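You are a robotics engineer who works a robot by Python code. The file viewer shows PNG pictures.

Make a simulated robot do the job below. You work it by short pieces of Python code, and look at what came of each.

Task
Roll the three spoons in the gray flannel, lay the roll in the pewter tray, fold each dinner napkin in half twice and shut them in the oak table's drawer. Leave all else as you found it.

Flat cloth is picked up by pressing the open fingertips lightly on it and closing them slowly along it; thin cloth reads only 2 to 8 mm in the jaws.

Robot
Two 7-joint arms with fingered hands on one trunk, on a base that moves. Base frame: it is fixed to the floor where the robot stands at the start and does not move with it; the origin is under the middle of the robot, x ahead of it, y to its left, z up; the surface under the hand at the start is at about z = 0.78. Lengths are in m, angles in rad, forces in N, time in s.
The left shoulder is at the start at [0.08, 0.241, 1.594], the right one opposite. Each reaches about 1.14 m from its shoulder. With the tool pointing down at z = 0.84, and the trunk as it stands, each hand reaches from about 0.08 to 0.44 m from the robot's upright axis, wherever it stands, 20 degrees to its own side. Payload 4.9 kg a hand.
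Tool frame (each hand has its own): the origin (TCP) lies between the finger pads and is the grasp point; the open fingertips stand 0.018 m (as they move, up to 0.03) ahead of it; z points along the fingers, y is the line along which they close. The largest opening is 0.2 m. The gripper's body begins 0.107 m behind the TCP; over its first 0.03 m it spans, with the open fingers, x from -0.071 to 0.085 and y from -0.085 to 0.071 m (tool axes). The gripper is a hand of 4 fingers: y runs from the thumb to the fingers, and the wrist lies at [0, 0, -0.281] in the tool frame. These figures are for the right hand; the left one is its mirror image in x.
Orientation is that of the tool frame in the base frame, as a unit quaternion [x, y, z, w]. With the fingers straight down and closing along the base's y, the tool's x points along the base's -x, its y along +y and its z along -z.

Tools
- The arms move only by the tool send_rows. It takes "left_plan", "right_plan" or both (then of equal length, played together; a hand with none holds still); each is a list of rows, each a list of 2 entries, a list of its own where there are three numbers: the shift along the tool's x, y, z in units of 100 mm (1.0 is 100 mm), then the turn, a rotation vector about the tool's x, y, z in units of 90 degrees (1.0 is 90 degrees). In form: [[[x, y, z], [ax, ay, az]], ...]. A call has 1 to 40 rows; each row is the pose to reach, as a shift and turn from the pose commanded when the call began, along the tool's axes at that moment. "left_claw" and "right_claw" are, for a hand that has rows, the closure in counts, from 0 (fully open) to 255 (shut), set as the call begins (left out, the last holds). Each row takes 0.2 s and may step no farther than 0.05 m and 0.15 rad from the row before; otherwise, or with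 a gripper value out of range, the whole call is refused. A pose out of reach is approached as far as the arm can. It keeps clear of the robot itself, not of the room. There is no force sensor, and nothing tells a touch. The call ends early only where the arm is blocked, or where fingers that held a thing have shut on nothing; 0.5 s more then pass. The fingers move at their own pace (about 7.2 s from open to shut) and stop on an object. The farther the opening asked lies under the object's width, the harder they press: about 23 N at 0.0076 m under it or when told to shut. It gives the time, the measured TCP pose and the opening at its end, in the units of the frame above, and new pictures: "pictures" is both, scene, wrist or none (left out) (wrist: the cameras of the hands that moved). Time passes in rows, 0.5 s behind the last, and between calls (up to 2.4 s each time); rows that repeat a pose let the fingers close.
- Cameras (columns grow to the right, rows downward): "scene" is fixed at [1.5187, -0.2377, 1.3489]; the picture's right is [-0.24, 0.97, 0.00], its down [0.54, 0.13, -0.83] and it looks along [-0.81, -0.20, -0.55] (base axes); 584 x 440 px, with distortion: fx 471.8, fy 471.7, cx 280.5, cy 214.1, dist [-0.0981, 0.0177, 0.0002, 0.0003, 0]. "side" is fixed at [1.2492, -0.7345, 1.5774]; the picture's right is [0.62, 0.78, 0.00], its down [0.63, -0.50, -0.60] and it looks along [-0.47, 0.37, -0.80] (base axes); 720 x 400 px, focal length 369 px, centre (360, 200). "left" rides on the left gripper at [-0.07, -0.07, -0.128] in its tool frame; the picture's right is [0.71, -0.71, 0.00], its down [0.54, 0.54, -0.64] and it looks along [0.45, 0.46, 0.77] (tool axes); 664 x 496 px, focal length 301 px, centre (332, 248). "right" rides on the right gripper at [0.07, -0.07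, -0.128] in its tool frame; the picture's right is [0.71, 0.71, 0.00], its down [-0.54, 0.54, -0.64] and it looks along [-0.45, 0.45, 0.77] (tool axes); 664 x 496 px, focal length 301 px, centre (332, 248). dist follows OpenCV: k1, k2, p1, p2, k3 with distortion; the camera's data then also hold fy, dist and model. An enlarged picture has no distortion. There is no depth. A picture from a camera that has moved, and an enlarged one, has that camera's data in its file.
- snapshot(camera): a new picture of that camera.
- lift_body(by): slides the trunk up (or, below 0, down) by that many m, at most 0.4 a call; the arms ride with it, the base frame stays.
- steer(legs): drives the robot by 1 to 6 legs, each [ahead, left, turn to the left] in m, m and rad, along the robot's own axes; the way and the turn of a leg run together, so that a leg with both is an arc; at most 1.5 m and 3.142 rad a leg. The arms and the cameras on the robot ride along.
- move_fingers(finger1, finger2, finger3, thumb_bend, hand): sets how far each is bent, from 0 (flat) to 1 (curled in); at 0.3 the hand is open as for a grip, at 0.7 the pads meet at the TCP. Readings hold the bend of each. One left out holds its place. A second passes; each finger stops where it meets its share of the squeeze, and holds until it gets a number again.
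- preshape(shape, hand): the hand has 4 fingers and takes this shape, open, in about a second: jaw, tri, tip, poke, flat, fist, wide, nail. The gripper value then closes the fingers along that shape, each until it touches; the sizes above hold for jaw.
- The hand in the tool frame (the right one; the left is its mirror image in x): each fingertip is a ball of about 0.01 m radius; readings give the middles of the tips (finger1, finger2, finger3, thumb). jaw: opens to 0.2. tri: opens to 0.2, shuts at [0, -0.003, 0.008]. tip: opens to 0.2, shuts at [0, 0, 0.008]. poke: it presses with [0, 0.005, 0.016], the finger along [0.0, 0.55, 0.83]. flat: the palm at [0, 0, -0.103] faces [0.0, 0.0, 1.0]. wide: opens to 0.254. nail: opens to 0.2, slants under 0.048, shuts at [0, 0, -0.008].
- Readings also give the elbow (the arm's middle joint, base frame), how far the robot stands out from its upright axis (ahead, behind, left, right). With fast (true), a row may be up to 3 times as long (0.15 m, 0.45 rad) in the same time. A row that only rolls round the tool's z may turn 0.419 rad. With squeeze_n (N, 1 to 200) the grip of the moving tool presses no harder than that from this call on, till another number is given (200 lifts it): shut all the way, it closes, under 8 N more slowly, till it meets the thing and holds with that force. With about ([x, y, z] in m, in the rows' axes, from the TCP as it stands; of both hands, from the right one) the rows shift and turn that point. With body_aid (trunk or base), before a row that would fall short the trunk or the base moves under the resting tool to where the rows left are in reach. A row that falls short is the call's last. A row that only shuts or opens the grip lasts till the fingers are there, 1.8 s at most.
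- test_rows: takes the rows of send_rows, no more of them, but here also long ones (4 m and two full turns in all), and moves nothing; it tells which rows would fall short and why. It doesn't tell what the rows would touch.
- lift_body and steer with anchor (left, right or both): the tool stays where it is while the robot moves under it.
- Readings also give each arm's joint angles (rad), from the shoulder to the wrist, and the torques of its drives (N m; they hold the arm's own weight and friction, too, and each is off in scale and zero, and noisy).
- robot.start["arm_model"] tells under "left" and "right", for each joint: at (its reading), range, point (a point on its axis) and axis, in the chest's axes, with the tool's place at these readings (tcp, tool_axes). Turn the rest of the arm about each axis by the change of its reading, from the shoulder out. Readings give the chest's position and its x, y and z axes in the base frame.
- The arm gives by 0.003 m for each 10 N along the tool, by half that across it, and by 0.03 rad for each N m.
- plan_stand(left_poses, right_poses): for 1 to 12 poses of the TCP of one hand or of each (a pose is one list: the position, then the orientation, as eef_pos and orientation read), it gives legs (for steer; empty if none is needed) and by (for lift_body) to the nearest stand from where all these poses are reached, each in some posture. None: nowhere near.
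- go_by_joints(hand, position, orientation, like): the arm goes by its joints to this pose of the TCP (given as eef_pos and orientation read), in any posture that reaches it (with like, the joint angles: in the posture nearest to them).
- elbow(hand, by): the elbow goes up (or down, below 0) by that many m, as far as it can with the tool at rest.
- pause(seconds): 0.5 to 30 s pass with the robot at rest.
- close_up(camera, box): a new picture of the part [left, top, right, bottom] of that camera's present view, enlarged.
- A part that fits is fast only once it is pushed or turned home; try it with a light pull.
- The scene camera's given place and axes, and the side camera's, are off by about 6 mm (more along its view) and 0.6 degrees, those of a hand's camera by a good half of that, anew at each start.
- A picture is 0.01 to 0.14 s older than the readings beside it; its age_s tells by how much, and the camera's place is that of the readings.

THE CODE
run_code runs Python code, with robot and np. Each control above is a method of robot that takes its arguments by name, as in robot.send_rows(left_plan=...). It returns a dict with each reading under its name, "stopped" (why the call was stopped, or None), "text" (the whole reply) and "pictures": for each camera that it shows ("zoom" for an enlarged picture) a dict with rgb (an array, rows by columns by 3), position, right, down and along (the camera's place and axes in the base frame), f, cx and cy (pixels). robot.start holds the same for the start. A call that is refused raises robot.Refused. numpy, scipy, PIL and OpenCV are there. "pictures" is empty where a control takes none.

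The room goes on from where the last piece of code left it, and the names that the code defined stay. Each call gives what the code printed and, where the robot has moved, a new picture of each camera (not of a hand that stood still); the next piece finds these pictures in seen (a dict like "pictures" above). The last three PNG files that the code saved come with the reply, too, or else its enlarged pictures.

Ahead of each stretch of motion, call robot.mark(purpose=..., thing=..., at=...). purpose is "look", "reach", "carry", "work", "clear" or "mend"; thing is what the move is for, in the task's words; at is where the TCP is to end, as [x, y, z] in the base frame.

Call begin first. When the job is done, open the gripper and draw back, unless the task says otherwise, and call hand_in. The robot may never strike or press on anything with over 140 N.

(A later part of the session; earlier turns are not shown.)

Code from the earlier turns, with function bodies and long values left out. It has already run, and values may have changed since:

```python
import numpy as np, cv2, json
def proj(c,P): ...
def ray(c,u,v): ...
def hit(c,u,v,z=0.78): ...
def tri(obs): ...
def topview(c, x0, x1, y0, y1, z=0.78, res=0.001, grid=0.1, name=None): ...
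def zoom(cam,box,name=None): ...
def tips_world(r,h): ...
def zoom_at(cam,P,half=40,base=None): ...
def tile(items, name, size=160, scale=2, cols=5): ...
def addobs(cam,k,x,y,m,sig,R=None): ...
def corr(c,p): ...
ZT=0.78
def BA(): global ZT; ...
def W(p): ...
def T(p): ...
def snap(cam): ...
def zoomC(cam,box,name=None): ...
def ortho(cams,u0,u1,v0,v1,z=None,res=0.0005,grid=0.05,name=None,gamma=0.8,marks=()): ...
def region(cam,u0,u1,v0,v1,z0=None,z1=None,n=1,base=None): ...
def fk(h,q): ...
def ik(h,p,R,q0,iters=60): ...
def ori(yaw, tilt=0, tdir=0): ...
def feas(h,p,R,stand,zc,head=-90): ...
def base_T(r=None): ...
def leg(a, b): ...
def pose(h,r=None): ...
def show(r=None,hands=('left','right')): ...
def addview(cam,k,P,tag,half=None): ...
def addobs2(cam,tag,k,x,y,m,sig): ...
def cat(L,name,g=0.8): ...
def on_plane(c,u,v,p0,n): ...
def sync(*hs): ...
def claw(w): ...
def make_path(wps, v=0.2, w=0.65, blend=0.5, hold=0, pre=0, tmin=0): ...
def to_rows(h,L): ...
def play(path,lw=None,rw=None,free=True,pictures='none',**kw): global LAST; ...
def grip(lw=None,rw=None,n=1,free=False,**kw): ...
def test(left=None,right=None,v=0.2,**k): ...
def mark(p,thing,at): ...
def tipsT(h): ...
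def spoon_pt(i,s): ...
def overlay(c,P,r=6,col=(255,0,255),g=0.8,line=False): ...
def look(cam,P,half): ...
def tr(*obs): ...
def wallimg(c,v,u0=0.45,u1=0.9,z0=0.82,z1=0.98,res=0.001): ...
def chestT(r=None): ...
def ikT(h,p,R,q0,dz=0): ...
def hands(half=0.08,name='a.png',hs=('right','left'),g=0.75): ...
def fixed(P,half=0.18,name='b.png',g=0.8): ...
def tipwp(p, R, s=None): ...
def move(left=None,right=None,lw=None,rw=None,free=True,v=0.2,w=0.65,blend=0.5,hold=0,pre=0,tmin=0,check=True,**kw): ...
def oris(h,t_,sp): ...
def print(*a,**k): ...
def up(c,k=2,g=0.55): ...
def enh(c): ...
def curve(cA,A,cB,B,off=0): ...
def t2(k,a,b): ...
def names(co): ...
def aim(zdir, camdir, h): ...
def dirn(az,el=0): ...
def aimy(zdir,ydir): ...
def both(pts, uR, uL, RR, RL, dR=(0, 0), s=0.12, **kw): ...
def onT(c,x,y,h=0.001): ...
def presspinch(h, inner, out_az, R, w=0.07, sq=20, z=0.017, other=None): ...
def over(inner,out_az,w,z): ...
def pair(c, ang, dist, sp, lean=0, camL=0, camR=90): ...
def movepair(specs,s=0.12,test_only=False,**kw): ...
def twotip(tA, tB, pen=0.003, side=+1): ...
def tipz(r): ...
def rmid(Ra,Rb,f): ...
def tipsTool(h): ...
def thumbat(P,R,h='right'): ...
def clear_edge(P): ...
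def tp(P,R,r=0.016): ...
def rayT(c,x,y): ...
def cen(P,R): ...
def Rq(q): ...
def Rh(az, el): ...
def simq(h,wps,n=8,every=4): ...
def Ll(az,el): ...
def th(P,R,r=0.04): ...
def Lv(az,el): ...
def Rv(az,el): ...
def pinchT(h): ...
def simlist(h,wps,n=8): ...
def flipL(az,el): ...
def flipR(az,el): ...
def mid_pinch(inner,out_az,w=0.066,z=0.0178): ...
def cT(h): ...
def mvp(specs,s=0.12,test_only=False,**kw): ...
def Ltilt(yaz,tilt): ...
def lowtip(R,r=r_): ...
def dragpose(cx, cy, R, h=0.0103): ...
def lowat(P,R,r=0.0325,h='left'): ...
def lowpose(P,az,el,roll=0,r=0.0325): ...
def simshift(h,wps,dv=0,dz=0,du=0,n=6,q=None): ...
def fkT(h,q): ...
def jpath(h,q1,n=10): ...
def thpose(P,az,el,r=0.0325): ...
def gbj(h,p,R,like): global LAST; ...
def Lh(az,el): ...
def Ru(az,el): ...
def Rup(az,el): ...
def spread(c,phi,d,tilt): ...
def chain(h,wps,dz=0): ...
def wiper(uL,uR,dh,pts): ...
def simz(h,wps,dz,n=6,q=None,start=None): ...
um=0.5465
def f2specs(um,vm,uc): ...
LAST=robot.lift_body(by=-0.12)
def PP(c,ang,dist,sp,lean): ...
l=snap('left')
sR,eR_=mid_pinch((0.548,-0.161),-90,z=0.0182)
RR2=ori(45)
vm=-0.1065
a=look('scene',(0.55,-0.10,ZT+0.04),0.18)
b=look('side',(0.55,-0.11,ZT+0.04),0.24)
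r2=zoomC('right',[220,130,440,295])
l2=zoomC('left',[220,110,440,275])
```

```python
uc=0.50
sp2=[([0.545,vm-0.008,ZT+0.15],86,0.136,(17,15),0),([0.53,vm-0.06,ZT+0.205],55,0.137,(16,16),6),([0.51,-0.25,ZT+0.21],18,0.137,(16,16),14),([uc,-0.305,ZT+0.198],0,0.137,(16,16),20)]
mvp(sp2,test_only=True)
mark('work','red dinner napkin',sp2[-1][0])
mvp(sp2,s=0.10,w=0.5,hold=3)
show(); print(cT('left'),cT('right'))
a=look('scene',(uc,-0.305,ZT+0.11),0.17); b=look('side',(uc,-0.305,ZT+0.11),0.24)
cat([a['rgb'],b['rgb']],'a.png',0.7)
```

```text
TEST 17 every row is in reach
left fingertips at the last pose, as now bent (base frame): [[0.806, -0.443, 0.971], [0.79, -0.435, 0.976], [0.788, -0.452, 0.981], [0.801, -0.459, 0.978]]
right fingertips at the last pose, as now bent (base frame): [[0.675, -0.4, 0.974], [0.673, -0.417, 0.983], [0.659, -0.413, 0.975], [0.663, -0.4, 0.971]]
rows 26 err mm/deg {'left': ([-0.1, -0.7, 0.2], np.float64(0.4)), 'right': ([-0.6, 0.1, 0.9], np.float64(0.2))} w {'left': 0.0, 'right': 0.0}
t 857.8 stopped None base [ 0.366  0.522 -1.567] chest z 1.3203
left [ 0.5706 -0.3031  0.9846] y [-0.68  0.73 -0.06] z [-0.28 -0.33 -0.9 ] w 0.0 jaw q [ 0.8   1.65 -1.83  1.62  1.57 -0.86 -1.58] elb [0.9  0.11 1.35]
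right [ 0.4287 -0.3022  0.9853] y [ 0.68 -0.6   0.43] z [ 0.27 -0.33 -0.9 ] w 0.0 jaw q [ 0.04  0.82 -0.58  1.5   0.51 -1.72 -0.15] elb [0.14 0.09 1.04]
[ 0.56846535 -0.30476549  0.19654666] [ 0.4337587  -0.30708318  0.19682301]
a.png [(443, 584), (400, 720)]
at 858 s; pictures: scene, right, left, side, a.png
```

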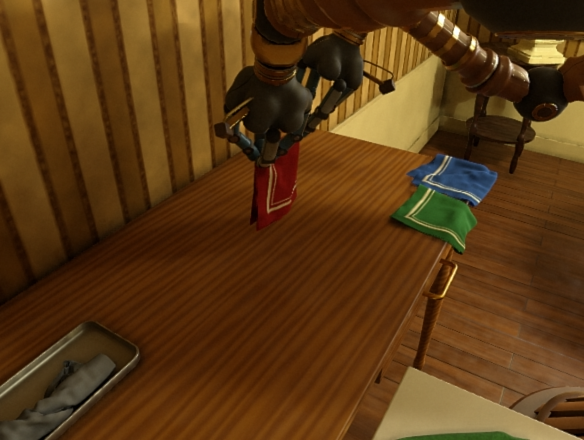

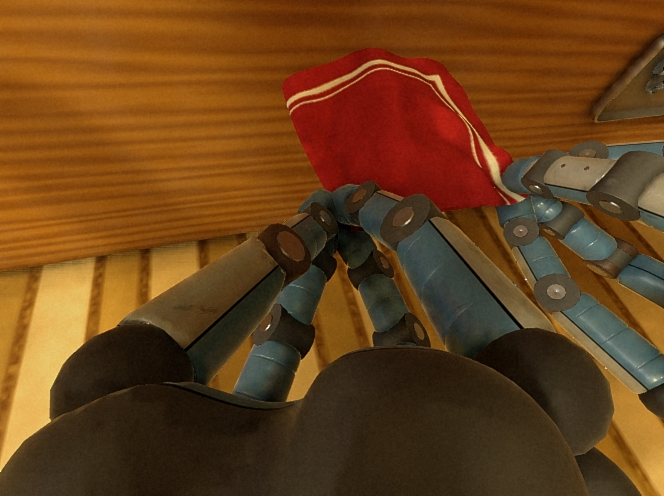

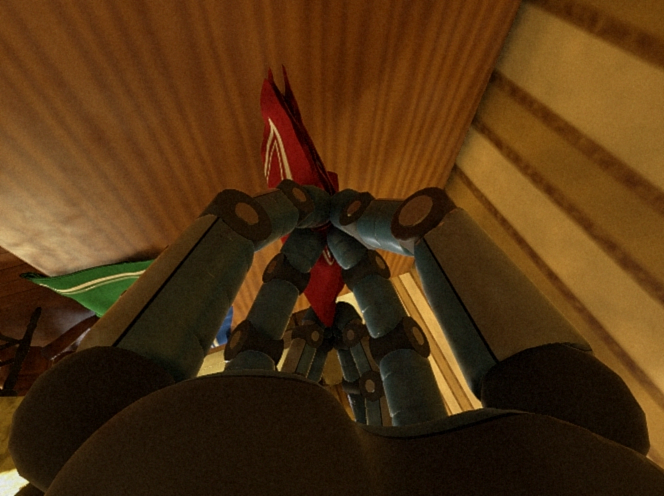

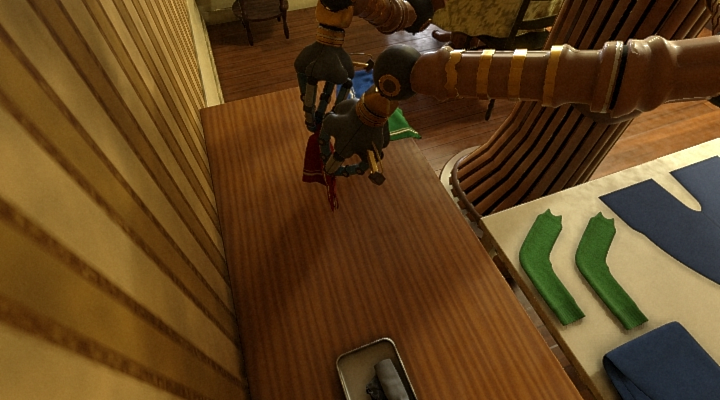

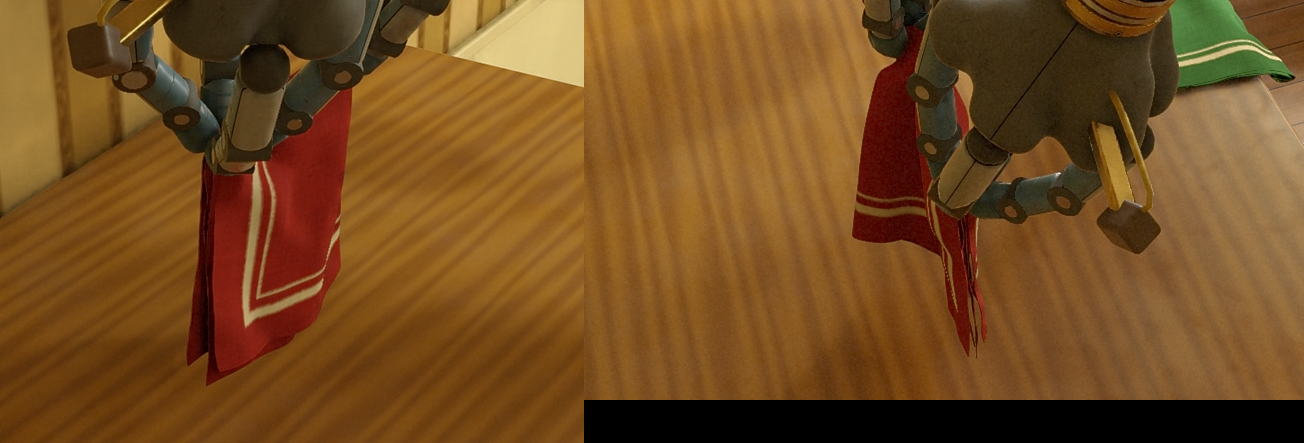

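```python
sp3=[([uc,v_,ZT+h_],0,0.137,(16,16),ln) for v_,h_,ln in [(-0.28,0.168,30),(-0.19,0.142,37),(-0.115,0.105,42),(-0.04,0.056,45),(0.014,0.020,45)]]
mvp(sp3,test_only=True)
mark('carry','red dinner napkin',sp3[-1][0])
mvp(sp3,s=0.10,w=0.5)
show(); print(cT('left'),cT('right'))
a=look('scene',(uc,-0.06,ZT+0.0),0.17); b=look('side',(uc,-0.06,ZT+0.0),0.22)
cat([a['rgb'],b['rgb']],'a.png',0.7)
```

```text
TEST 13 every row is in reach
left fingertips at the last pose, as now bent (base frame): [[0.905, -0.144, 0.792], [0.891, -0.132, 0.794], [0.889, -0.146, 0.806], [0.901, -0.154, 0.804]]
right fingertips at the last pose, as now bent (base frame): [[0.777, -0.101, 0.792], [0.774, -0.113, 0.806], [0.762, -0.111, 0.801], [0.764, -0.102, 0.791]]
rows 22 err mm/deg {'left': ([-0.3, 1.4, 1.2], np.float64(0.7)), 'right': ([0.7, -0.2, -0.6], np.float64(0.1))} w {'left': 0.0, 'right': 0.0}
t 863.0 stopped None base [ 0.366  0.522 -1.567] chest z 1.3186
left [0.5704 0.0208 0.8058] y [-0.68  0.64 -0.35] z [-0.27 -0.67 -0.69] w 0.0 jaw q [ 1.5   1.16 -2.44  2.38 -0.09 -0.88 -0.96] elb [1.   0.39 1.11]
right [0.43   0.0192 0.804 ] y [ 0.68 -0.36  0.64] z [ 0.27 -0.68 -0.68] w 0.0 jaw q [ 0.07 -0.35 -0.65  2.22 -0.3  -1.11 -0.42] elb [0.16 0.56 0.89]
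[0.56829014 0.01606951 0.01902374] [0.4350513  0.01089609 0.01843205]
a.png [(443, 584), (400, 720)]
at 863 s; pictures: scene, right, left, side, a.png
```

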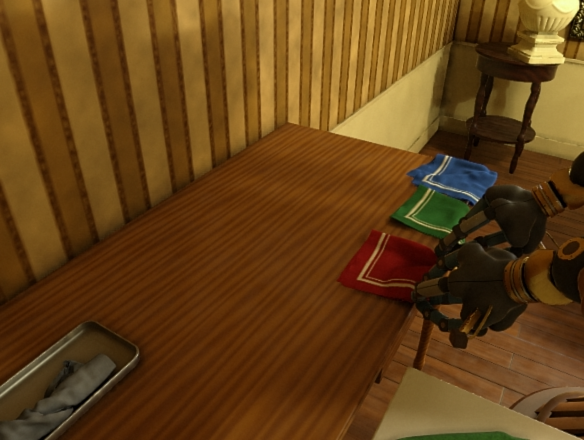

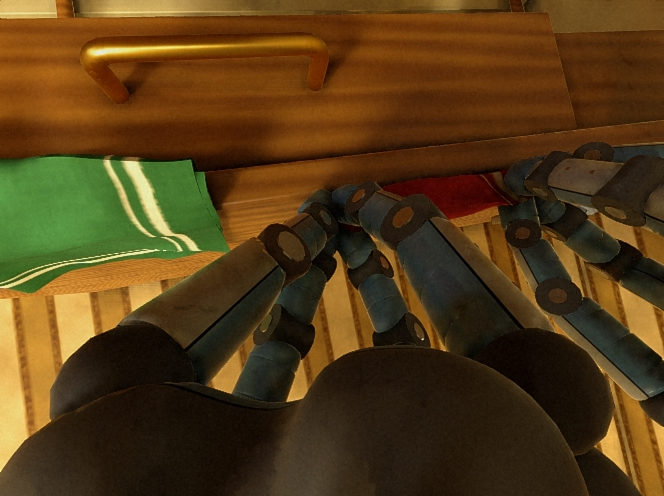

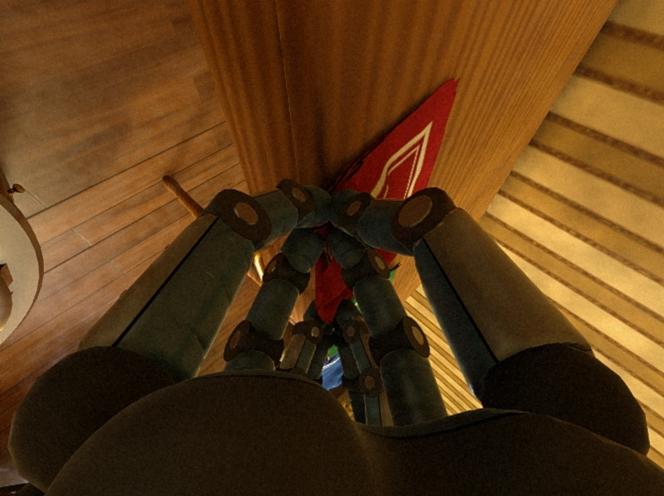

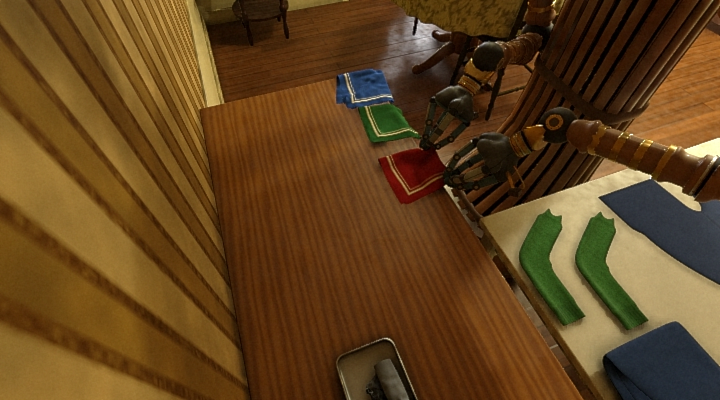

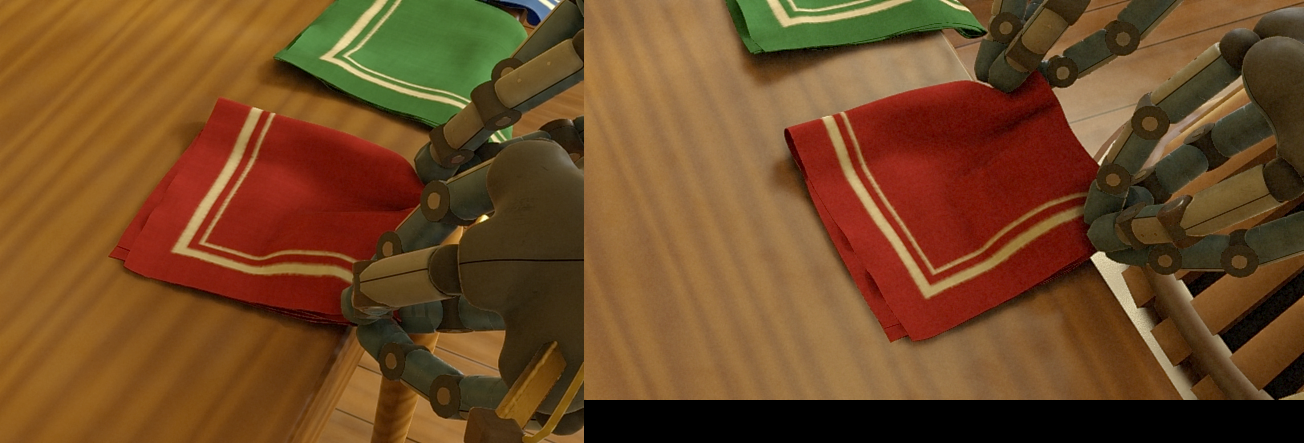

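```python
mark('clear','red dinner napkin',(uc,0.09,ZT+0.07))
pl,Rl=pose('left'); pr,Rr=pose('right')
move(left=[(pl+[0.0,0.001,0.0],Rl)],right=[(pr+[0,0.001,0.0],Rr)],lw=0.034,rw=0.034,tmin=1.2,free=False)
move(left=[(pl+[0.008,0.045,0.012],Rl,0.06),(pl+[0.02,0.085,0.06],Rl)],right=[(pr+[-0.004,0.045,0.014],Rr,0.06),(pr+[-0.01,0.085,0.06],Rr)],v=0.12)
show()
a=look('scene',(0.33,-0.04,ZT+0.0),0.26); b=look('side',(0.33,-0.04,ZT+0.0),0.34)
cat([a['rgb'],b['rgb']],'a.png',0.7)
ortho([a,b],-0.04,0.66,-0.2,0.1,z=ZT+0.004,name='b.png')
```

```text
rows 6 err mm/deg {'left': ([0.2, -0.3, 0.3], np.float64(0.5)), 'right': ([-0.2, -0.2, 0.5], np.float64(0.2))} w {'left': 0.0347, 'right': 0.0329}
Traceback (most recent call last):
  File "code303", line 4, in <module>
    move(left=[(pl+[0.008,0.045,0.012],Rl,0.06),(pl+[0.02,0.085,0.06],Rl)],right=[(pr+[-0.004,0.045,0.014],Rr,0.06),(pr+[-0.01,0.085,0.06],Rr)],v=0.12)
    ~~~~^^^^^^^^^^^^^^^^^^^^^^^^^^^^^^^^^^^^^^^^^^^^^^^^^^^^^^^^^^^^^^^^^^^^^^^^^^^^^^^^^^^^^^^^^^^^^^^^^^^^^^^^^^^^^^^^^^^^^^^^^^^^^^^^^^^^^^^^^^^^^^^
  File "code59", line 9, in move
    if 'every row is in reach' not in r['text']: raise RuntimeError('NOT MOVED: '+r['text'].split('\n')[0])
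                                                 ^^^^^^^^^^^^^^^^^^^^^^^^^^^^^^^^^^^^^^^^^^^^^^^^^^^^^^^^^^
RuntimeError: NOT MOVED: left hand would fall short: row 8, 9, 10 (row 8: joint 3, 4 at its end (1 is at the shoulder); short by 0.007 m and 0.0 rad; the last pose is in reach with the trunk moved by 0.05 m; with body_aid the robot looks for a place from which the rows are in reach)
at 865 s; pictures: scene, right, left, side
```

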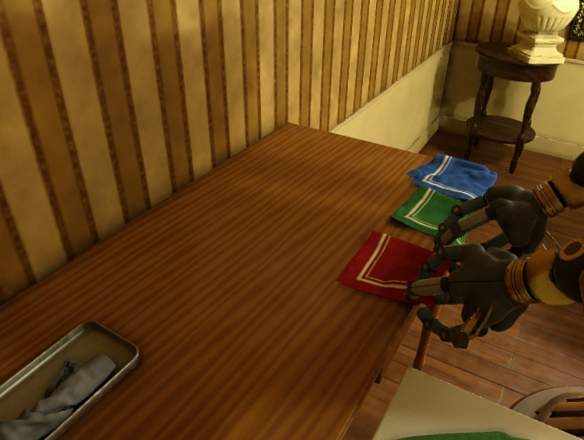

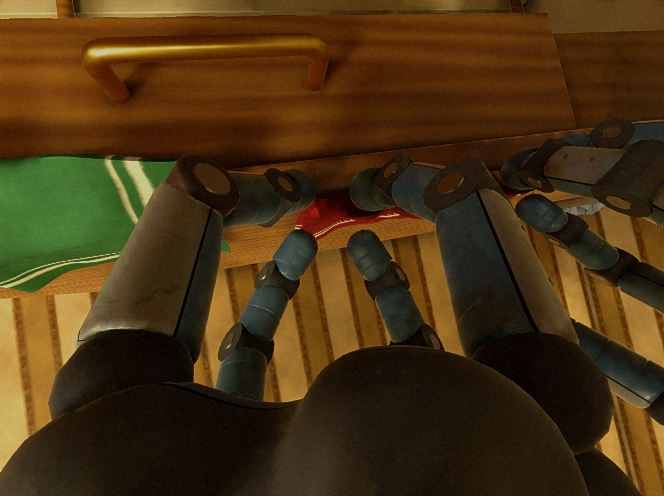

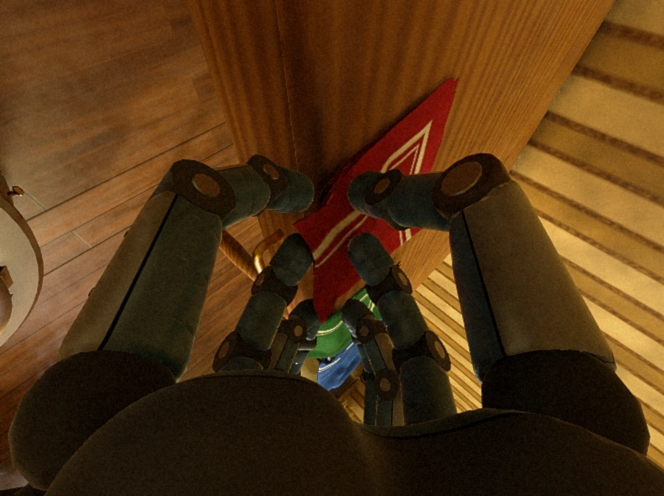

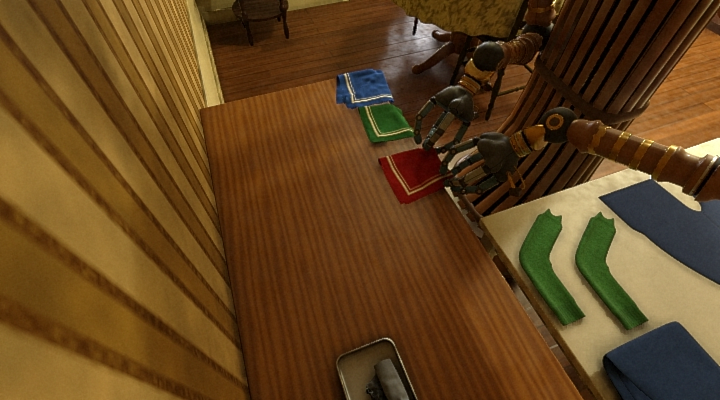

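```python
move(left=[(pl+[0.01,0.04,0.012],Rl,0.06),(pl+[0.025,0.058,0.03],Rl)],right=[(pr+[-0.003,0.042,0.014],Rr,0.06),(pr+[-0.008,0.085,0.03],Rr)],v=0.12)
show(); print(LAST['text'])
a=look('scene',(0.33,-0.04,ZT+0.0),0.26); b=look('side',(0.33,-0.04,ZT+0.0),0.34)
cat([a['rgb'],b['rgb']],'a.png',0.7)
ortho([a,b],-0.04,0.66,-0.2,0.1,z=ZT+0.004,name='b.png')
```

```text
rows 9 err mm/deg {'left': ([0.8, -0.4, -0.2], np.float64(0.5)), 'right': ([0.1, 0.3, 0.4], np.float64(0.0))} w {'left': 0.0347, 'right': 0.0329}
t 867.4 stopped None base [ 0.366  0.522 -1.567] chest z 1.3186
left [0.5962 0.0784 0.8356] y [-0.68  0.64 -0.36] z [-0.27 -0.68 -0.68] w 0.0347 jaw q [ 1.63  1.26 -2.54  2.52 -0.17 -0.86 -0.95] elb [1.02 0.45 1.15]
right [0.4221 0.1045 0.8344] y [ 0.68 -0.36  0.64] z [ 0.27 -0.68 -0.68] w 0.0329 jaw q [-0.14 -0.5  -0.58  2.39 -0.43 -1.13 -0.34] elb [0.12 0.63 0.91]
time: 867.4
left_eef_pos: [0.943, -0.0933, 0.8356]
left_orientation: [-0.161, 0.903, -0.255, -0.306]
left_gripper_width: 0.0347
left_shape: jaw
left_bend: [0.63, 0.63, 0.63, 0.63]
left_fingertips: [[-0.0255, 0.0002, 0.0082], [0.0005, 0.0265, 0.0079], [0.0262, 0.0007, 0.0076], [0.0003, -0.0261, 0.0083]]
left_joint angles: [1.632, 1.264, -2.543, 2.517, -0.166, -0.86, -0.949]
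left_joint torques: [-1.04, 17.77, 7.84, 9.1, -1.06, 0.58, -0.07]
left_elbow: [1.466, 0.122, 1.151]
right_eef_pos: [0.786, -0.0136, 0.8344]
right_orientation: [0.878, 0.262, -0.091, 0.39]
right_gripper_width: 0.0329
right_shape: jaw
right_bend: [0.63, 0.63, 0.63, 0.64]
right_fingertips: [[0.0272, 0.0005, 0.0078], [0.0003, 0.0267, 0.0085], [-0.027, 0.0, 0.0076], [-0.0002, -0.0261, 0.0088]]
right_joint angles: [-0.141, -0.501, -0.581, 2.393, -0.431, -1.134, -0.337]
right_joint torques: [1.69, 0.75, -3.07, 9.49, -0.05, 2.0, -0.16]
right_elbow: [0.667, 0.578, 0.91]
left joints allow a turn about the tool's z of: [2.094, -4.189]
right joints allow a turn about the tool's z of: [0.0, -3.142]
trunk travel left (down, up): [-0.336, 0.504]
robot x, y, heading: [0.8648, 0.4007, -1.888]
stands out: [0.48, 0.3, 0.74, 0.33]
chest position: [0.8677, 0.3992, 1.3186]
chest axes: [[-0.3117, -0.9502, -0.0009], [0.9502, -0.3117, -0.0019], [0.0015, -0.0015, 1.0]]
a.png [(443, 584), (400, 720)]
at 867 s; pictures: scene, right, left, side, a.png, b.png
```

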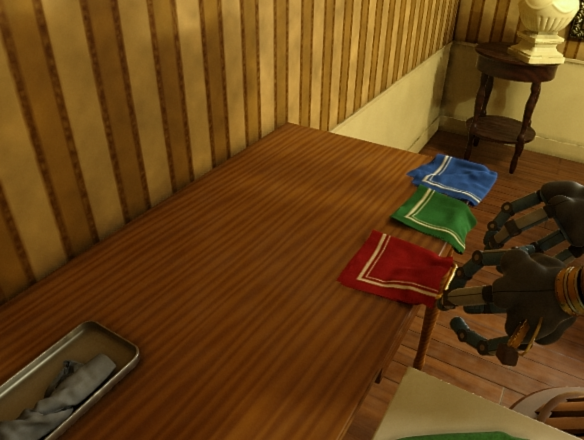

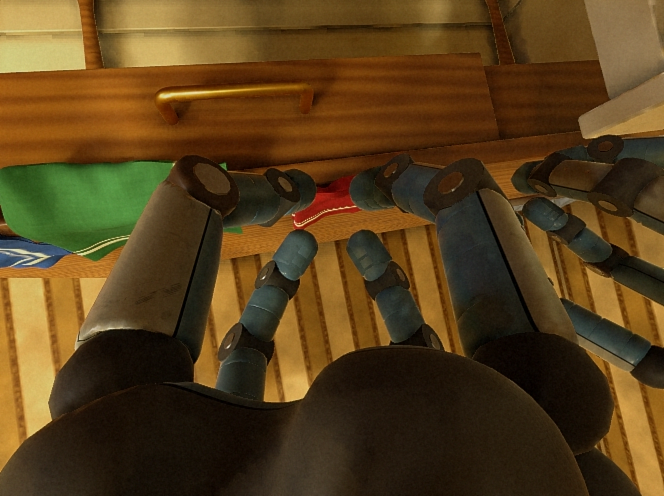

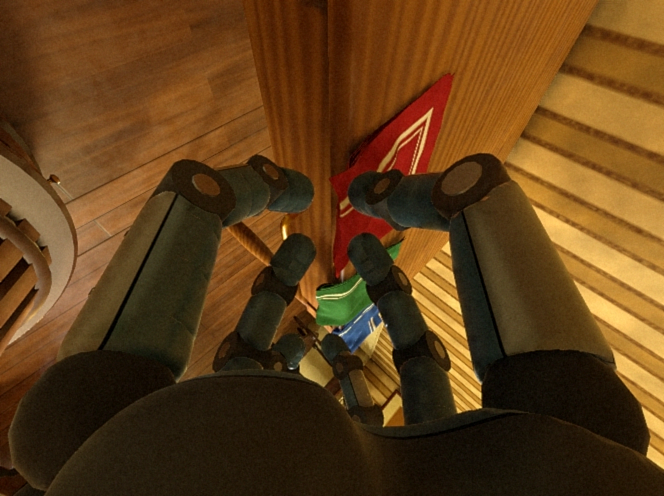

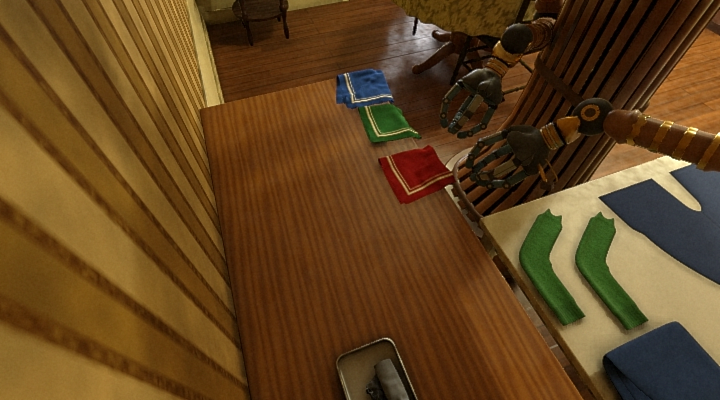

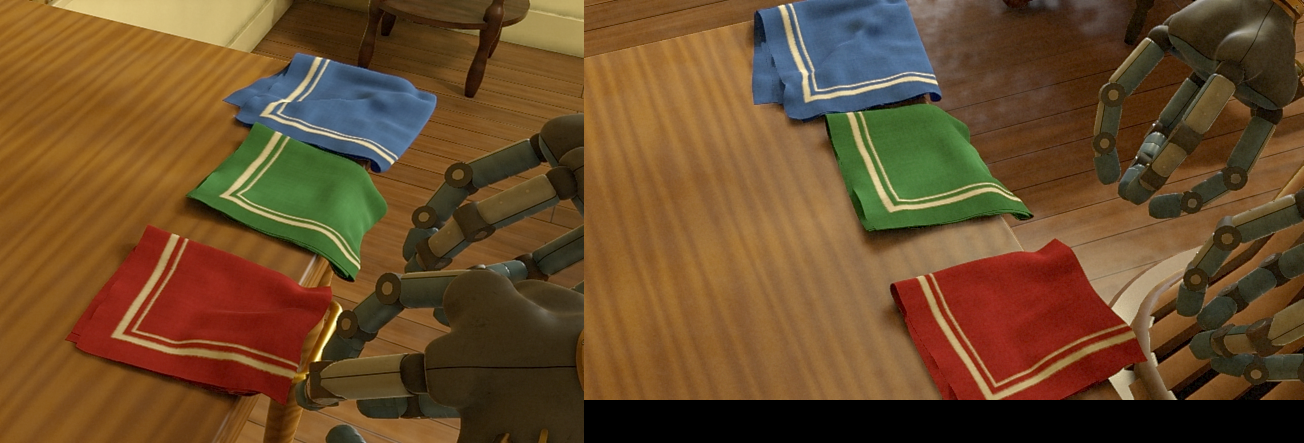

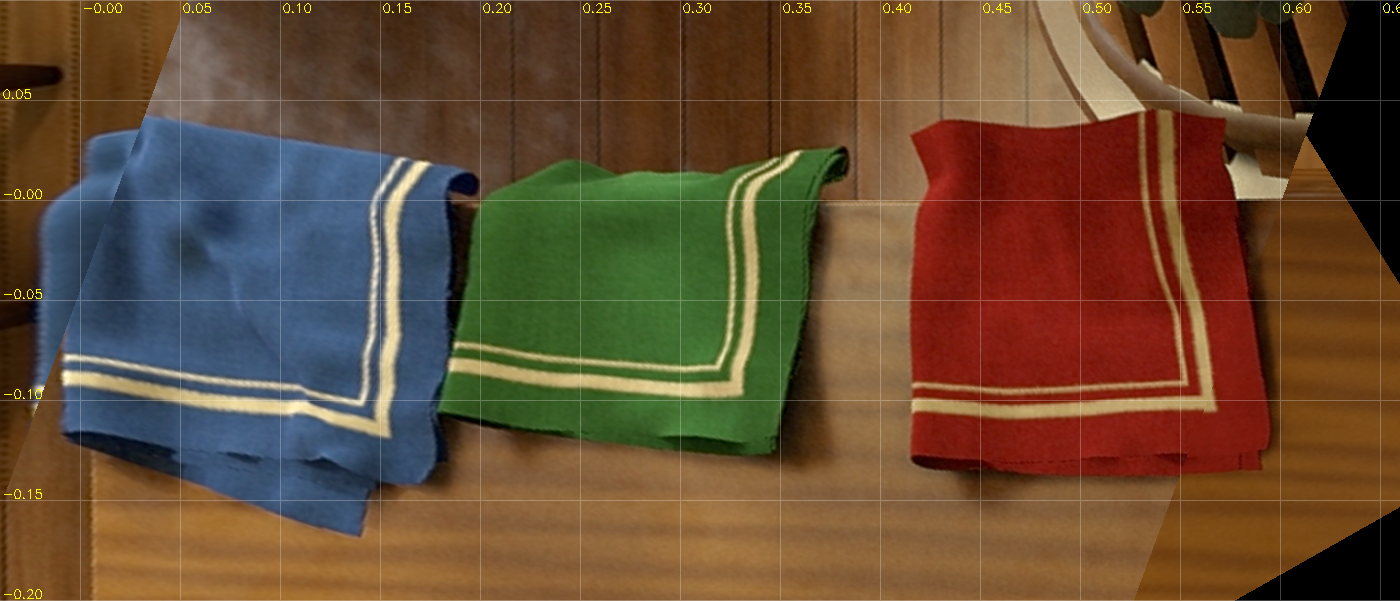

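```python
r=snap('right'); l=snap('left')
r2=zoomC('right',[0,40,340,294]); a2=look('scene',(0.36,0.02,ZT-0.04),0.09); b2=look('side',(0.3,0.02,ZT-0.02),0.13)
cat([a2['rgb'],b2['rgb']],'a.png',0.65); l2=zoomC('left',[260,170,420,370]); cat([r2['rgb'],l2['rgb']],'b.png',0.55)
tr((a,353,280),(b,1030-584,219))
def onV(c,x,y,v):
    o,d=rayT(c,x,y); return o+d*(v-o[1])/d[1]-[0,0,ZT]
for p in [(484,53),(499,139),(100,68),(300,176),(165,99),(305,92)]: print(p,np.round(onV(r,*p,-0.01),4),np.round(onV(r,*p,0.025),4))
```

```text
a.png [(443, 584), (400, 720)]
b.png [(496, 664), (496, 664)]
[ 0.3645  0.0354 -0.0173] err 1.4
(484, 53) [ 0.6586 -0.01   -0.1279] [ 0.624   0.025  -0.1023]
(499, 139) [ 0.6524 -0.01   -0.0279] [ 0.6185  0.025  -0.015 ]
(100, 68) [ 0.2752 -0.01   -0.1296] [ 0.2892  0.025  -0.1038]
(300, 176) [ 0.4277 -0.01   -0.0145] [ 0.4224  0.025  -0.0033]
(165, 99) [ 0.3223 -0.01   -0.0983] [ 0.3303  0.025  -0.0764]
(305, 92) [ 0.4479 -0.01   -0.0962] [ 0.44    0.025  -0.0746]
at 867 s; pictures: a.png, b.png
```

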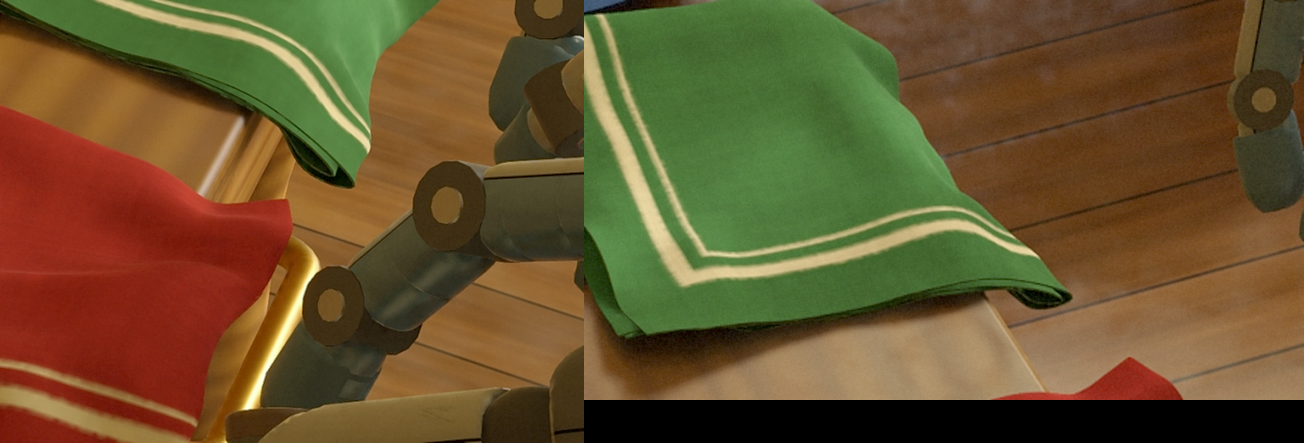

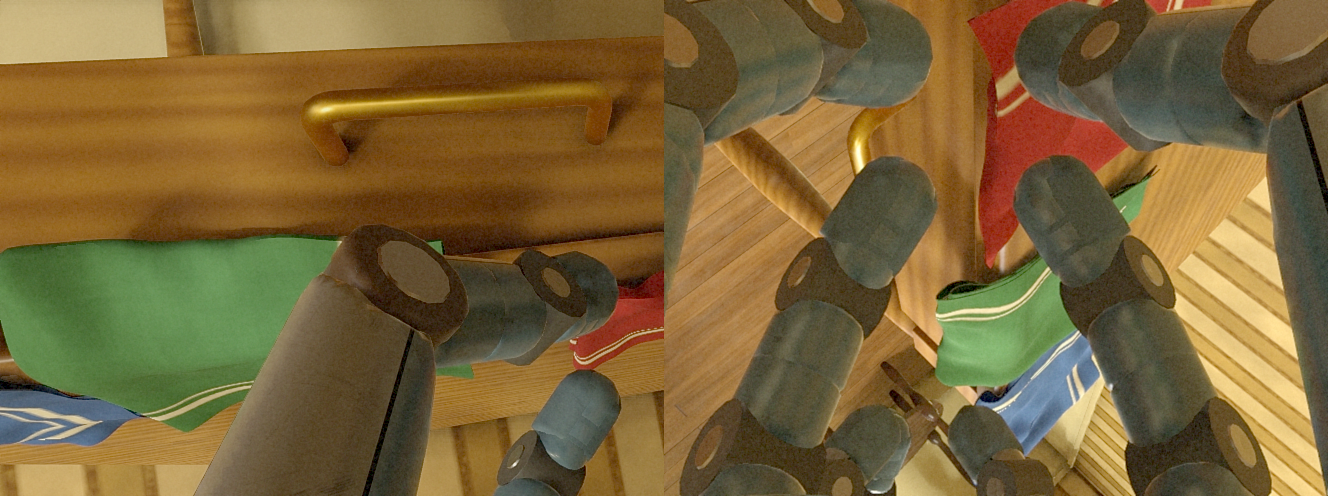

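```python
for p in [(5,168),(30,164),(70,163),(130,162),(170,162),(226,163)]: print(p,np.round(onV(r,*p,0.02),4),np.round(onV(r,*p,0.035),4))
lg=leg(base_T(),(0.366,0.78,-np.pi/2)); print(lg)
mark('reach','drawer of the oak table',pose('right')[0])
LAST=robot.steer(legs=[lg],anchor='right'); sync(); show()
a2=look('scene',(0.384,0.02,ZT-0.06),0.12); b2=look('side',(0.3,0.02,ZT-0.02),0.16)
cat([a2['rgb'],b2['rgb']],'a.png',0.65); r2=zoomC('right',[120,40,360,220]); l=snap('left'); cat([r2['rgb'],l['rgb']],'b.png',0.6)
```

```text
(5, 168) [ 0.2188  0.02   -0.0368] [ 0.229  0.035 -0.03 ]
(30, 164) [ 0.2339  0.02   -0.0379] [ 0.2431  0.035  -0.0311]
(70, 163) [ 0.2585  0.02   -0.0357] [ 0.2663  0.035  -0.029 ]
(130, 162) [ 0.2977  0.02   -0.0318] [ 0.303   0.035  -0.0254]
(170, 162) [ 0.3253  0.02   -0.0286] [ 0.329   0.035  -0.0223]
(226, 163) [ 0.3662  0.02   -0.0229] [ 0.3674  0.035  -0.017 ]
[-0.2575302018150249, 0.00040751998524994214, -0.003936909161853297]
t 873.0 stopped None base [ 0.37   0.783 -1.574] chest z 1.3187
left [0.5933 0.3359 0.8357] y [-0.68  0.64 -0.36] z [-0.27 -0.68 -0.68] w 0.0347 jaw q [ 1.64  1.26 -2.55  2.52 -0.17 -0.86 -0.95] elb [1.02 0.7  1.15]
right [0.4212 0.1048 0.8341] y [ 0.68 -0.37  0.64] z [ 0.27 -0.68 -0.68] w 0.0329 jaw q [-0.03  0.08 -0.49  1.98 -0.09 -1.22 -0.37] elb [0.15 0.63 0.88]
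a.png [(443, 584), (400, 720)]
b.png [(496, 664), (496, 664)]
at 873 s; pictures: scene, left, side, a.png, b.png
```

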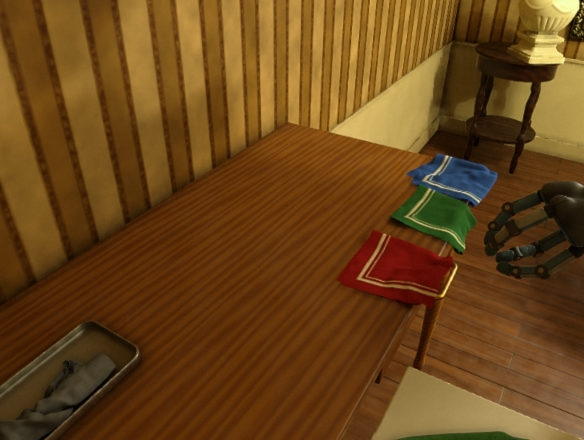

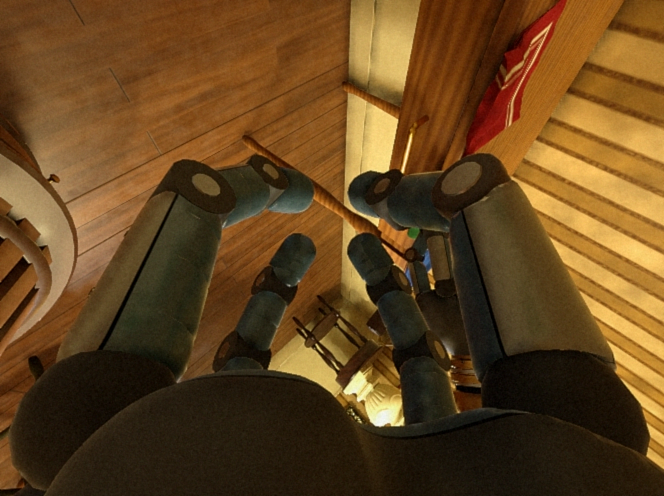

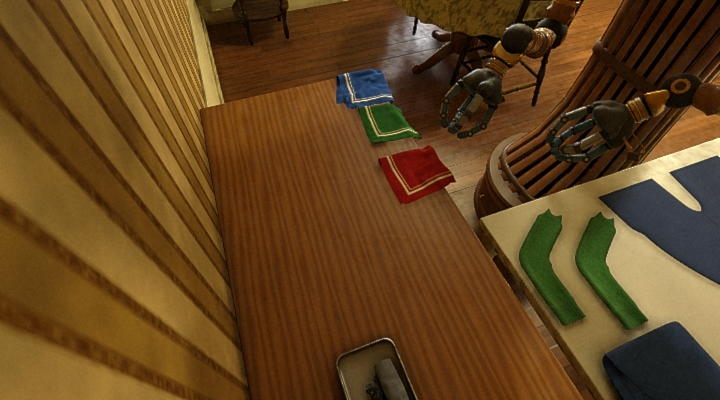

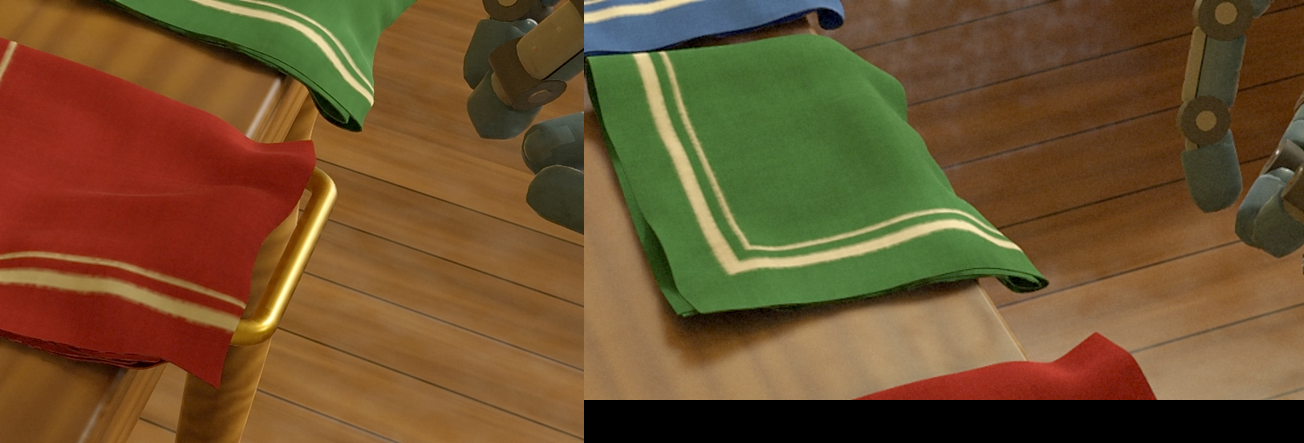

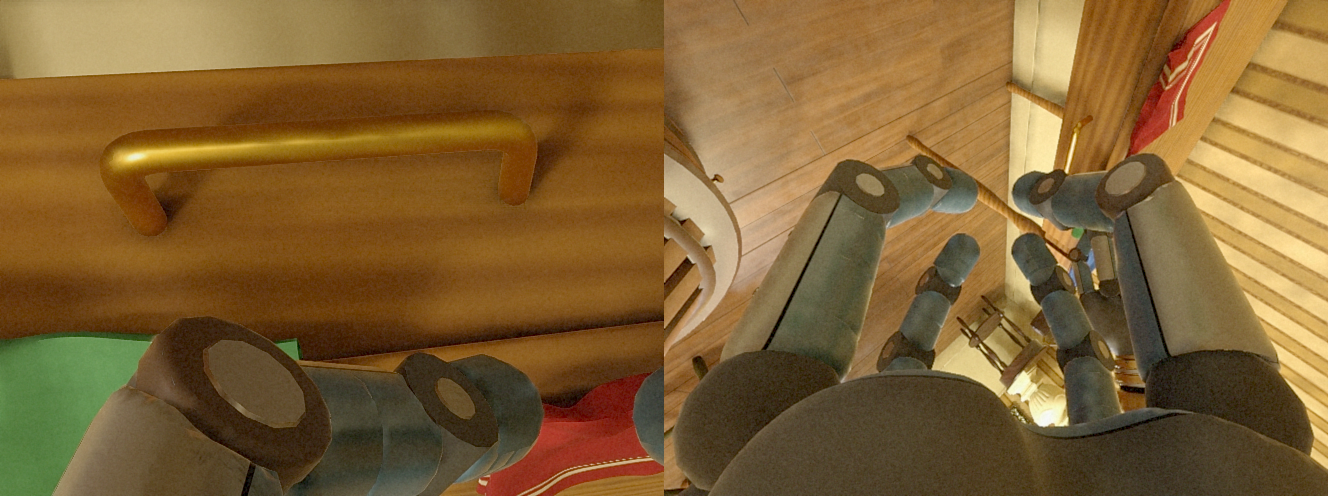

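```python
_=curve(r2,[(135,153),(220,146),(320,140),(420,134),(505,130)],a2,[(326,185),(310,222),(290,266),(262,328)])
tr((r2,122,165),(a2,324,182)); tr((r2,515,135),(a2,259,332))
for v_ in (-0.01,-0.015,-0.02,-0.025): print(v_,np.round(onV(r2,147,220,v_),4),np.round(onV(r2,515,192,v_),4),np.round(onV(r2,300,66,v_),4),np.round(onV(r,499,139,v_),4))
def Rcage(el,az=-90): return aim(dirn(az,el),dirn(az,el-90),'right')
print(np.round(Rcage(0),2))
for dz in (0,-0.08,-0.15):
    wps=[(np.array([0.39,0.09,ZT-0.06]),Rcage(-12)),(np.array([0.384,0.015,ZT-0.082]),Rcage(-3)),(np.array([0.384,0.12,ZT-0.082]),Rcage(-15)),(np.array([0.384,0.32,ZT-0.082]),Rcage(-30))]
    print(dz,*simz('right',wps,dz),sep='\n')
```

```text
(135, 153) [ 0.3316  0.0251 -0.0797] 0.2
(220, 146) [ 0.3546  0.0255 -0.0802] 0.2
(320, 140) [ 0.3823  0.0263 -0.0793] 0.1
(420, 134) [ 0.4116  0.0266 -0.0793] 0.3
(505, 130) [ 0.4369  0.0277 -0.0776] 0.3
[ 0.3274  0.024  -0.0771] err 0.3
[ 0.4401  0.027  -0.0768] err 0.3
-0.01 [ 0.3241 -0.01   -0.0796] [ 0.4445 -0.01   -0.0789] [ 0.3797 -0.01   -0.1291] [ 0.6524 -0.01   -0.0279]
-0.015 [ 0.323  -0.015  -0.0824] [ 0.4455 -0.015  -0.0817] [ 0.3796 -0.015  -0.1327] [ 0.6572 -0.015  -0.0297]
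-0.02 [ 0.3219 -0.02   -0.0852] [ 0.4466 -0.02   -0.0844] [ 0.3795 -0.02   -0.1364] [ 0.6621 -0.02   -0.0316]
-0.025 [ 0.3208 -0.025  -0.0879] [ 0.4477 -0.025  -0.0872] [ 0.3794 -0.025  -0.1401] [ 0.6669 -0.025  -0.0334]
[[ 0.71  0.71  0.  ]
 [ 0.    0.   -1.  ]
 [-0.71  0.71  0.  ]]
0
[[-0.05 -0.05 -0.58  1.48 -1.41 -0.63  0.71  0.15  0.69  0.87]
 [-0.07  0.17 -0.62  1.11 -1.8  -0.69  1.24  0.16  0.6   0.88]
 [-0.04 -0.11 -0.57  1.51 -1.38 -0.61  0.67  0.15  0.72  0.87]
 [-0.09 -0.49 -0.58  1.92 -1.12 -0.75  0.27  0.13  0.89  0.91]]
0.0003
-0.08
[[-0.06 -0.07 -0.56  1.7  -1.17 -0.67  0.4   0.15  0.7   0.79]
 [-0.05  0.09 -0.56  1.39 -1.58 -0.61  0.9   0.15  0.63  0.8 ]
 [-0.05 -0.14 -0.55  1.74 -1.14 -0.67  0.36  0.15  0.73  0.79]
 [-0.13 -0.5  -0.6   2.11 -1.01 -0.89  0.09  0.13  0.89  0.83]]
0.0003
-0.15
[[-0.06 -0.06 -0.56  1.86 -1.   -0.76  0.18  0.15  0.7   0.72]
 [-0.05  0.07 -0.55  1.58 -1.34 -0.61  0.59  0.15  0.64  0.73]
 [-0.06 -0.13 -0.56  1.9  -0.98 -0.77  0.14  0.15  0.73  0.72]
 [-0.15 -0.47 -0.65  2.26 -0.95 -1.03 -0.04  0.13  0.88  0.76]]
0.0003
at 873 s; pictures: none, as the robot has not moved
```

```python
RC=Rcage(-2); uh=0.392; hb=-0.079
wps=[(np.array([0.398,0.10,ZT-0.045]),Rcage(-18)),(np.array([uh,0.075,ZT+hb]),RC),(np.array([uh,0.052,ZT+hb]),RC,0.06)]
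mark('reach','drawer handle',(uh,0.015,ZT+hb))
move(right=wps,rw=0.042,v=0.15)
show(); print(tipsT('right')-[0,0,ZT])
a2=look('scene',(0.384,0.03,ZT-0.06),0.12); r2=zoomC('right',[170,110,490,350]); cat([a2['rgb'],r2['rgb']],'a.png',0.65)
for P in [(uh,0.0262,ZT+hb),(0.33,0.025,ZT+hb),(0.44,0.027,ZT+hb)]: print(proj(r2,W(P)))
```

```text
rows 11 err mm/deg {'right': ([-0.2, -0.1, 0.3], np.float64(0.2))} w {'right': 0.0418}
t 875.6 stopped None base [ 0.37   0.783 -1.574] chest z 1.3186
left [0.5933 0.3359 0.8358] y [-0.68  0.64 -0.36] z [-0.27 -0.68 -0.68] w 0.0347 jaw q [ 1.64  1.26 -2.55  2.52 -0.17 -0.86 -0.95] elb [1.02 0.7  1.15]
right [0.3918 0.0519 0.7005] y [ 0.71 -0.03  0.71] z [-0.   -1.   -0.03] w 0.0418 jaw q [-0.1   0.08 -0.58  1.19 -1.84 -0.72  1.23] elb [0.16 0.63 0.88]
[[ 0.41361053  0.04487216 -0.09971075]
 [ 0.41349993  0.04292353 -0.05668923]
 [ 0.36966     0.04316997 -0.05686143]
 [ 0.36977032  0.0447569  -0.10102713]]
a.png [(443, 584), (496, 664)]
[337.5311526  199.15906112]
[131.22251651 196.61582902]
[498.78335545 200.92400026]
at 876 s; pictures: scene, right, side, a.png
```

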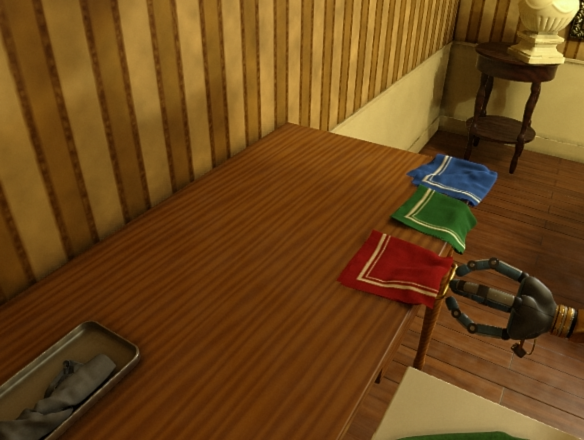

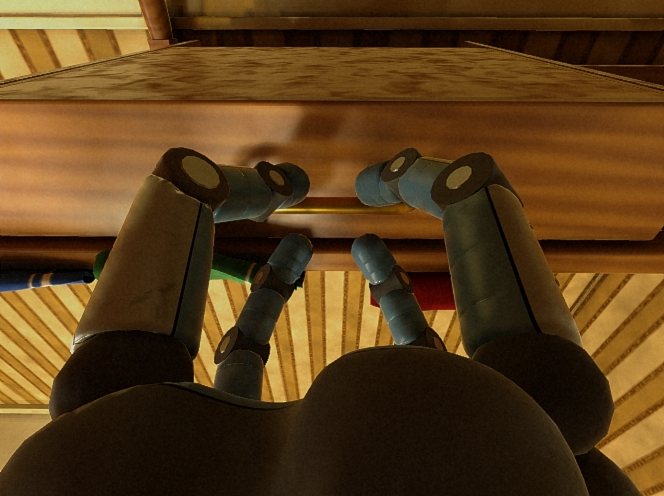

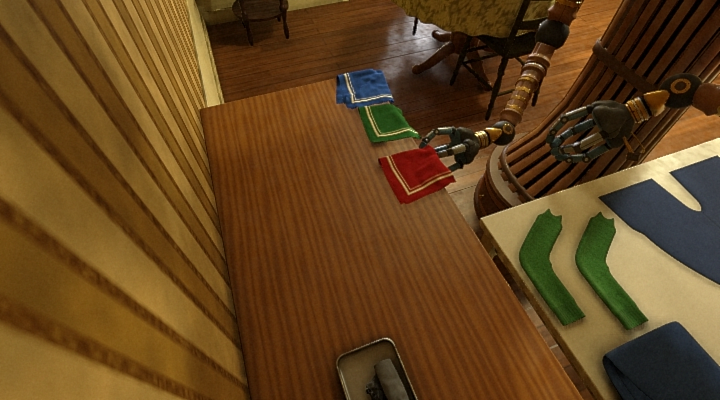

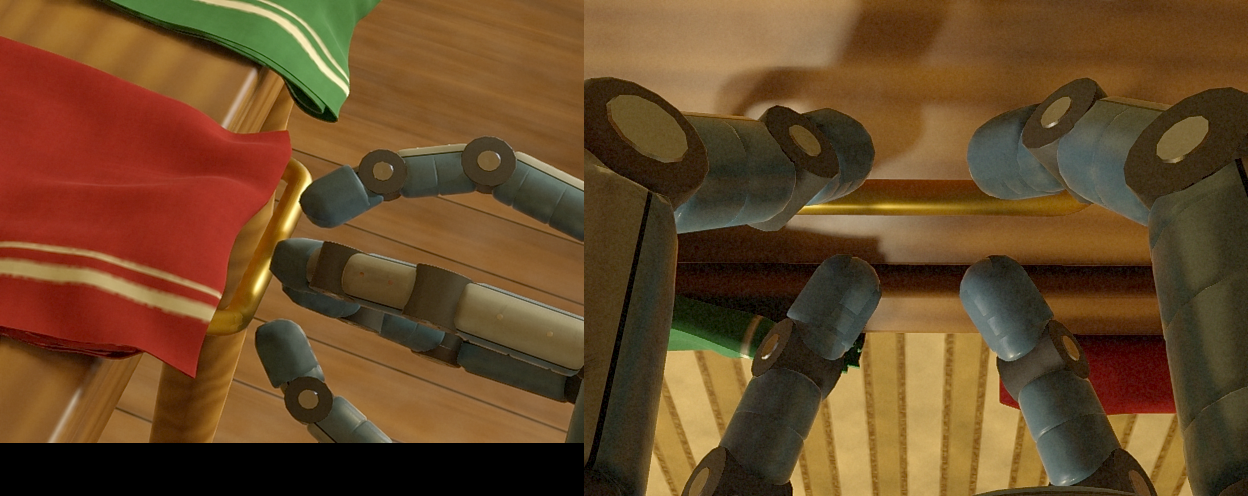

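```python
g=np.array([uh,0.0145,ZT+hb])
move(right=[(g,RC)],v=0.05,free=False)
mark('work','drawer',g+[0,0.28,0])
move(right=[(g,RC)],rw=0,tmin=1.6,squeeze_n=30,free=False)
print(np.round(tipsTool('right'),4)); tq0=np.array(LAST['right_joint torques'])
move(right=[(g+[0,0.02,0],RC,0.04),(g+[0,0.075,0],RC,0.05),(g+[0,0.16,0],RC)],v=0.09,free=False)
show(); print(np.round(tipsTool('right'),4), np.array(LAST['right_joint torques'])-tq0)
a=look('scene',(0.384,0.06,ZT-0.05),0.26); b=look('side',(0.384,0.06,ZT-0.05),0.34); cat([a['rgb'],b['rgb']],'a.png',0.7)
```

```text
rows 7 err mm/deg {'right': ([0.0, -0.1, -0.3], np.float64(0.3))} w {'right': 0.0418}
rows 8 err mm/deg {'right': ([0.1, -0.2, -0.7], np.float64(0.4))} w {'right': 0.0}
[[ 0.0134  0.001   0.0091]
 [ 0.0001  0.0111  0.0092]
 [-0.0125  0.0005  0.0087]
 [-0.0003 -0.0091  0.0101]]
rows 16 err mm/deg {'right': ([-0.8, -3.1, -1.7], np.float64(0.3))} w {'right': 0.0}
t 884.0 stopped None base [ 0.37   0.783 -1.574] chest z 1.3186
left [0.5933 0.3355 0.8356] y [-0.68  0.64 -0.36] z [-0.27 -0.68 -0.68] w 0.0347 jaw q [ 1.64  1.26 -2.55  2.52 -0.17 -0.86 -0.95] elb [1.02 0.7  1.15]
right [0.3912 0.1714 0.6985] y [ 0.7  -0.02  0.71] z [ 0.   -1.   -0.03] w 0.0 jaw q [-0.12 -0.17 -0.56  1.41 -1.97 -0.73  1.22] elb [0.14 0.74 0.87]
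[[ 0.009   0.0013  0.0061]
 [ 0.0013  0.009   0.0075]
 [-0.01    0.0011  0.0075]
 [ 0.0003 -0.0077  0.0083]] [ -1.06 -16.12  -4.04   0.96  -0.74  -1.14  -0.16]
a.png [(443, 584), (400, 720)]
at 884 s; pictures: scene, right, side, a.png
```

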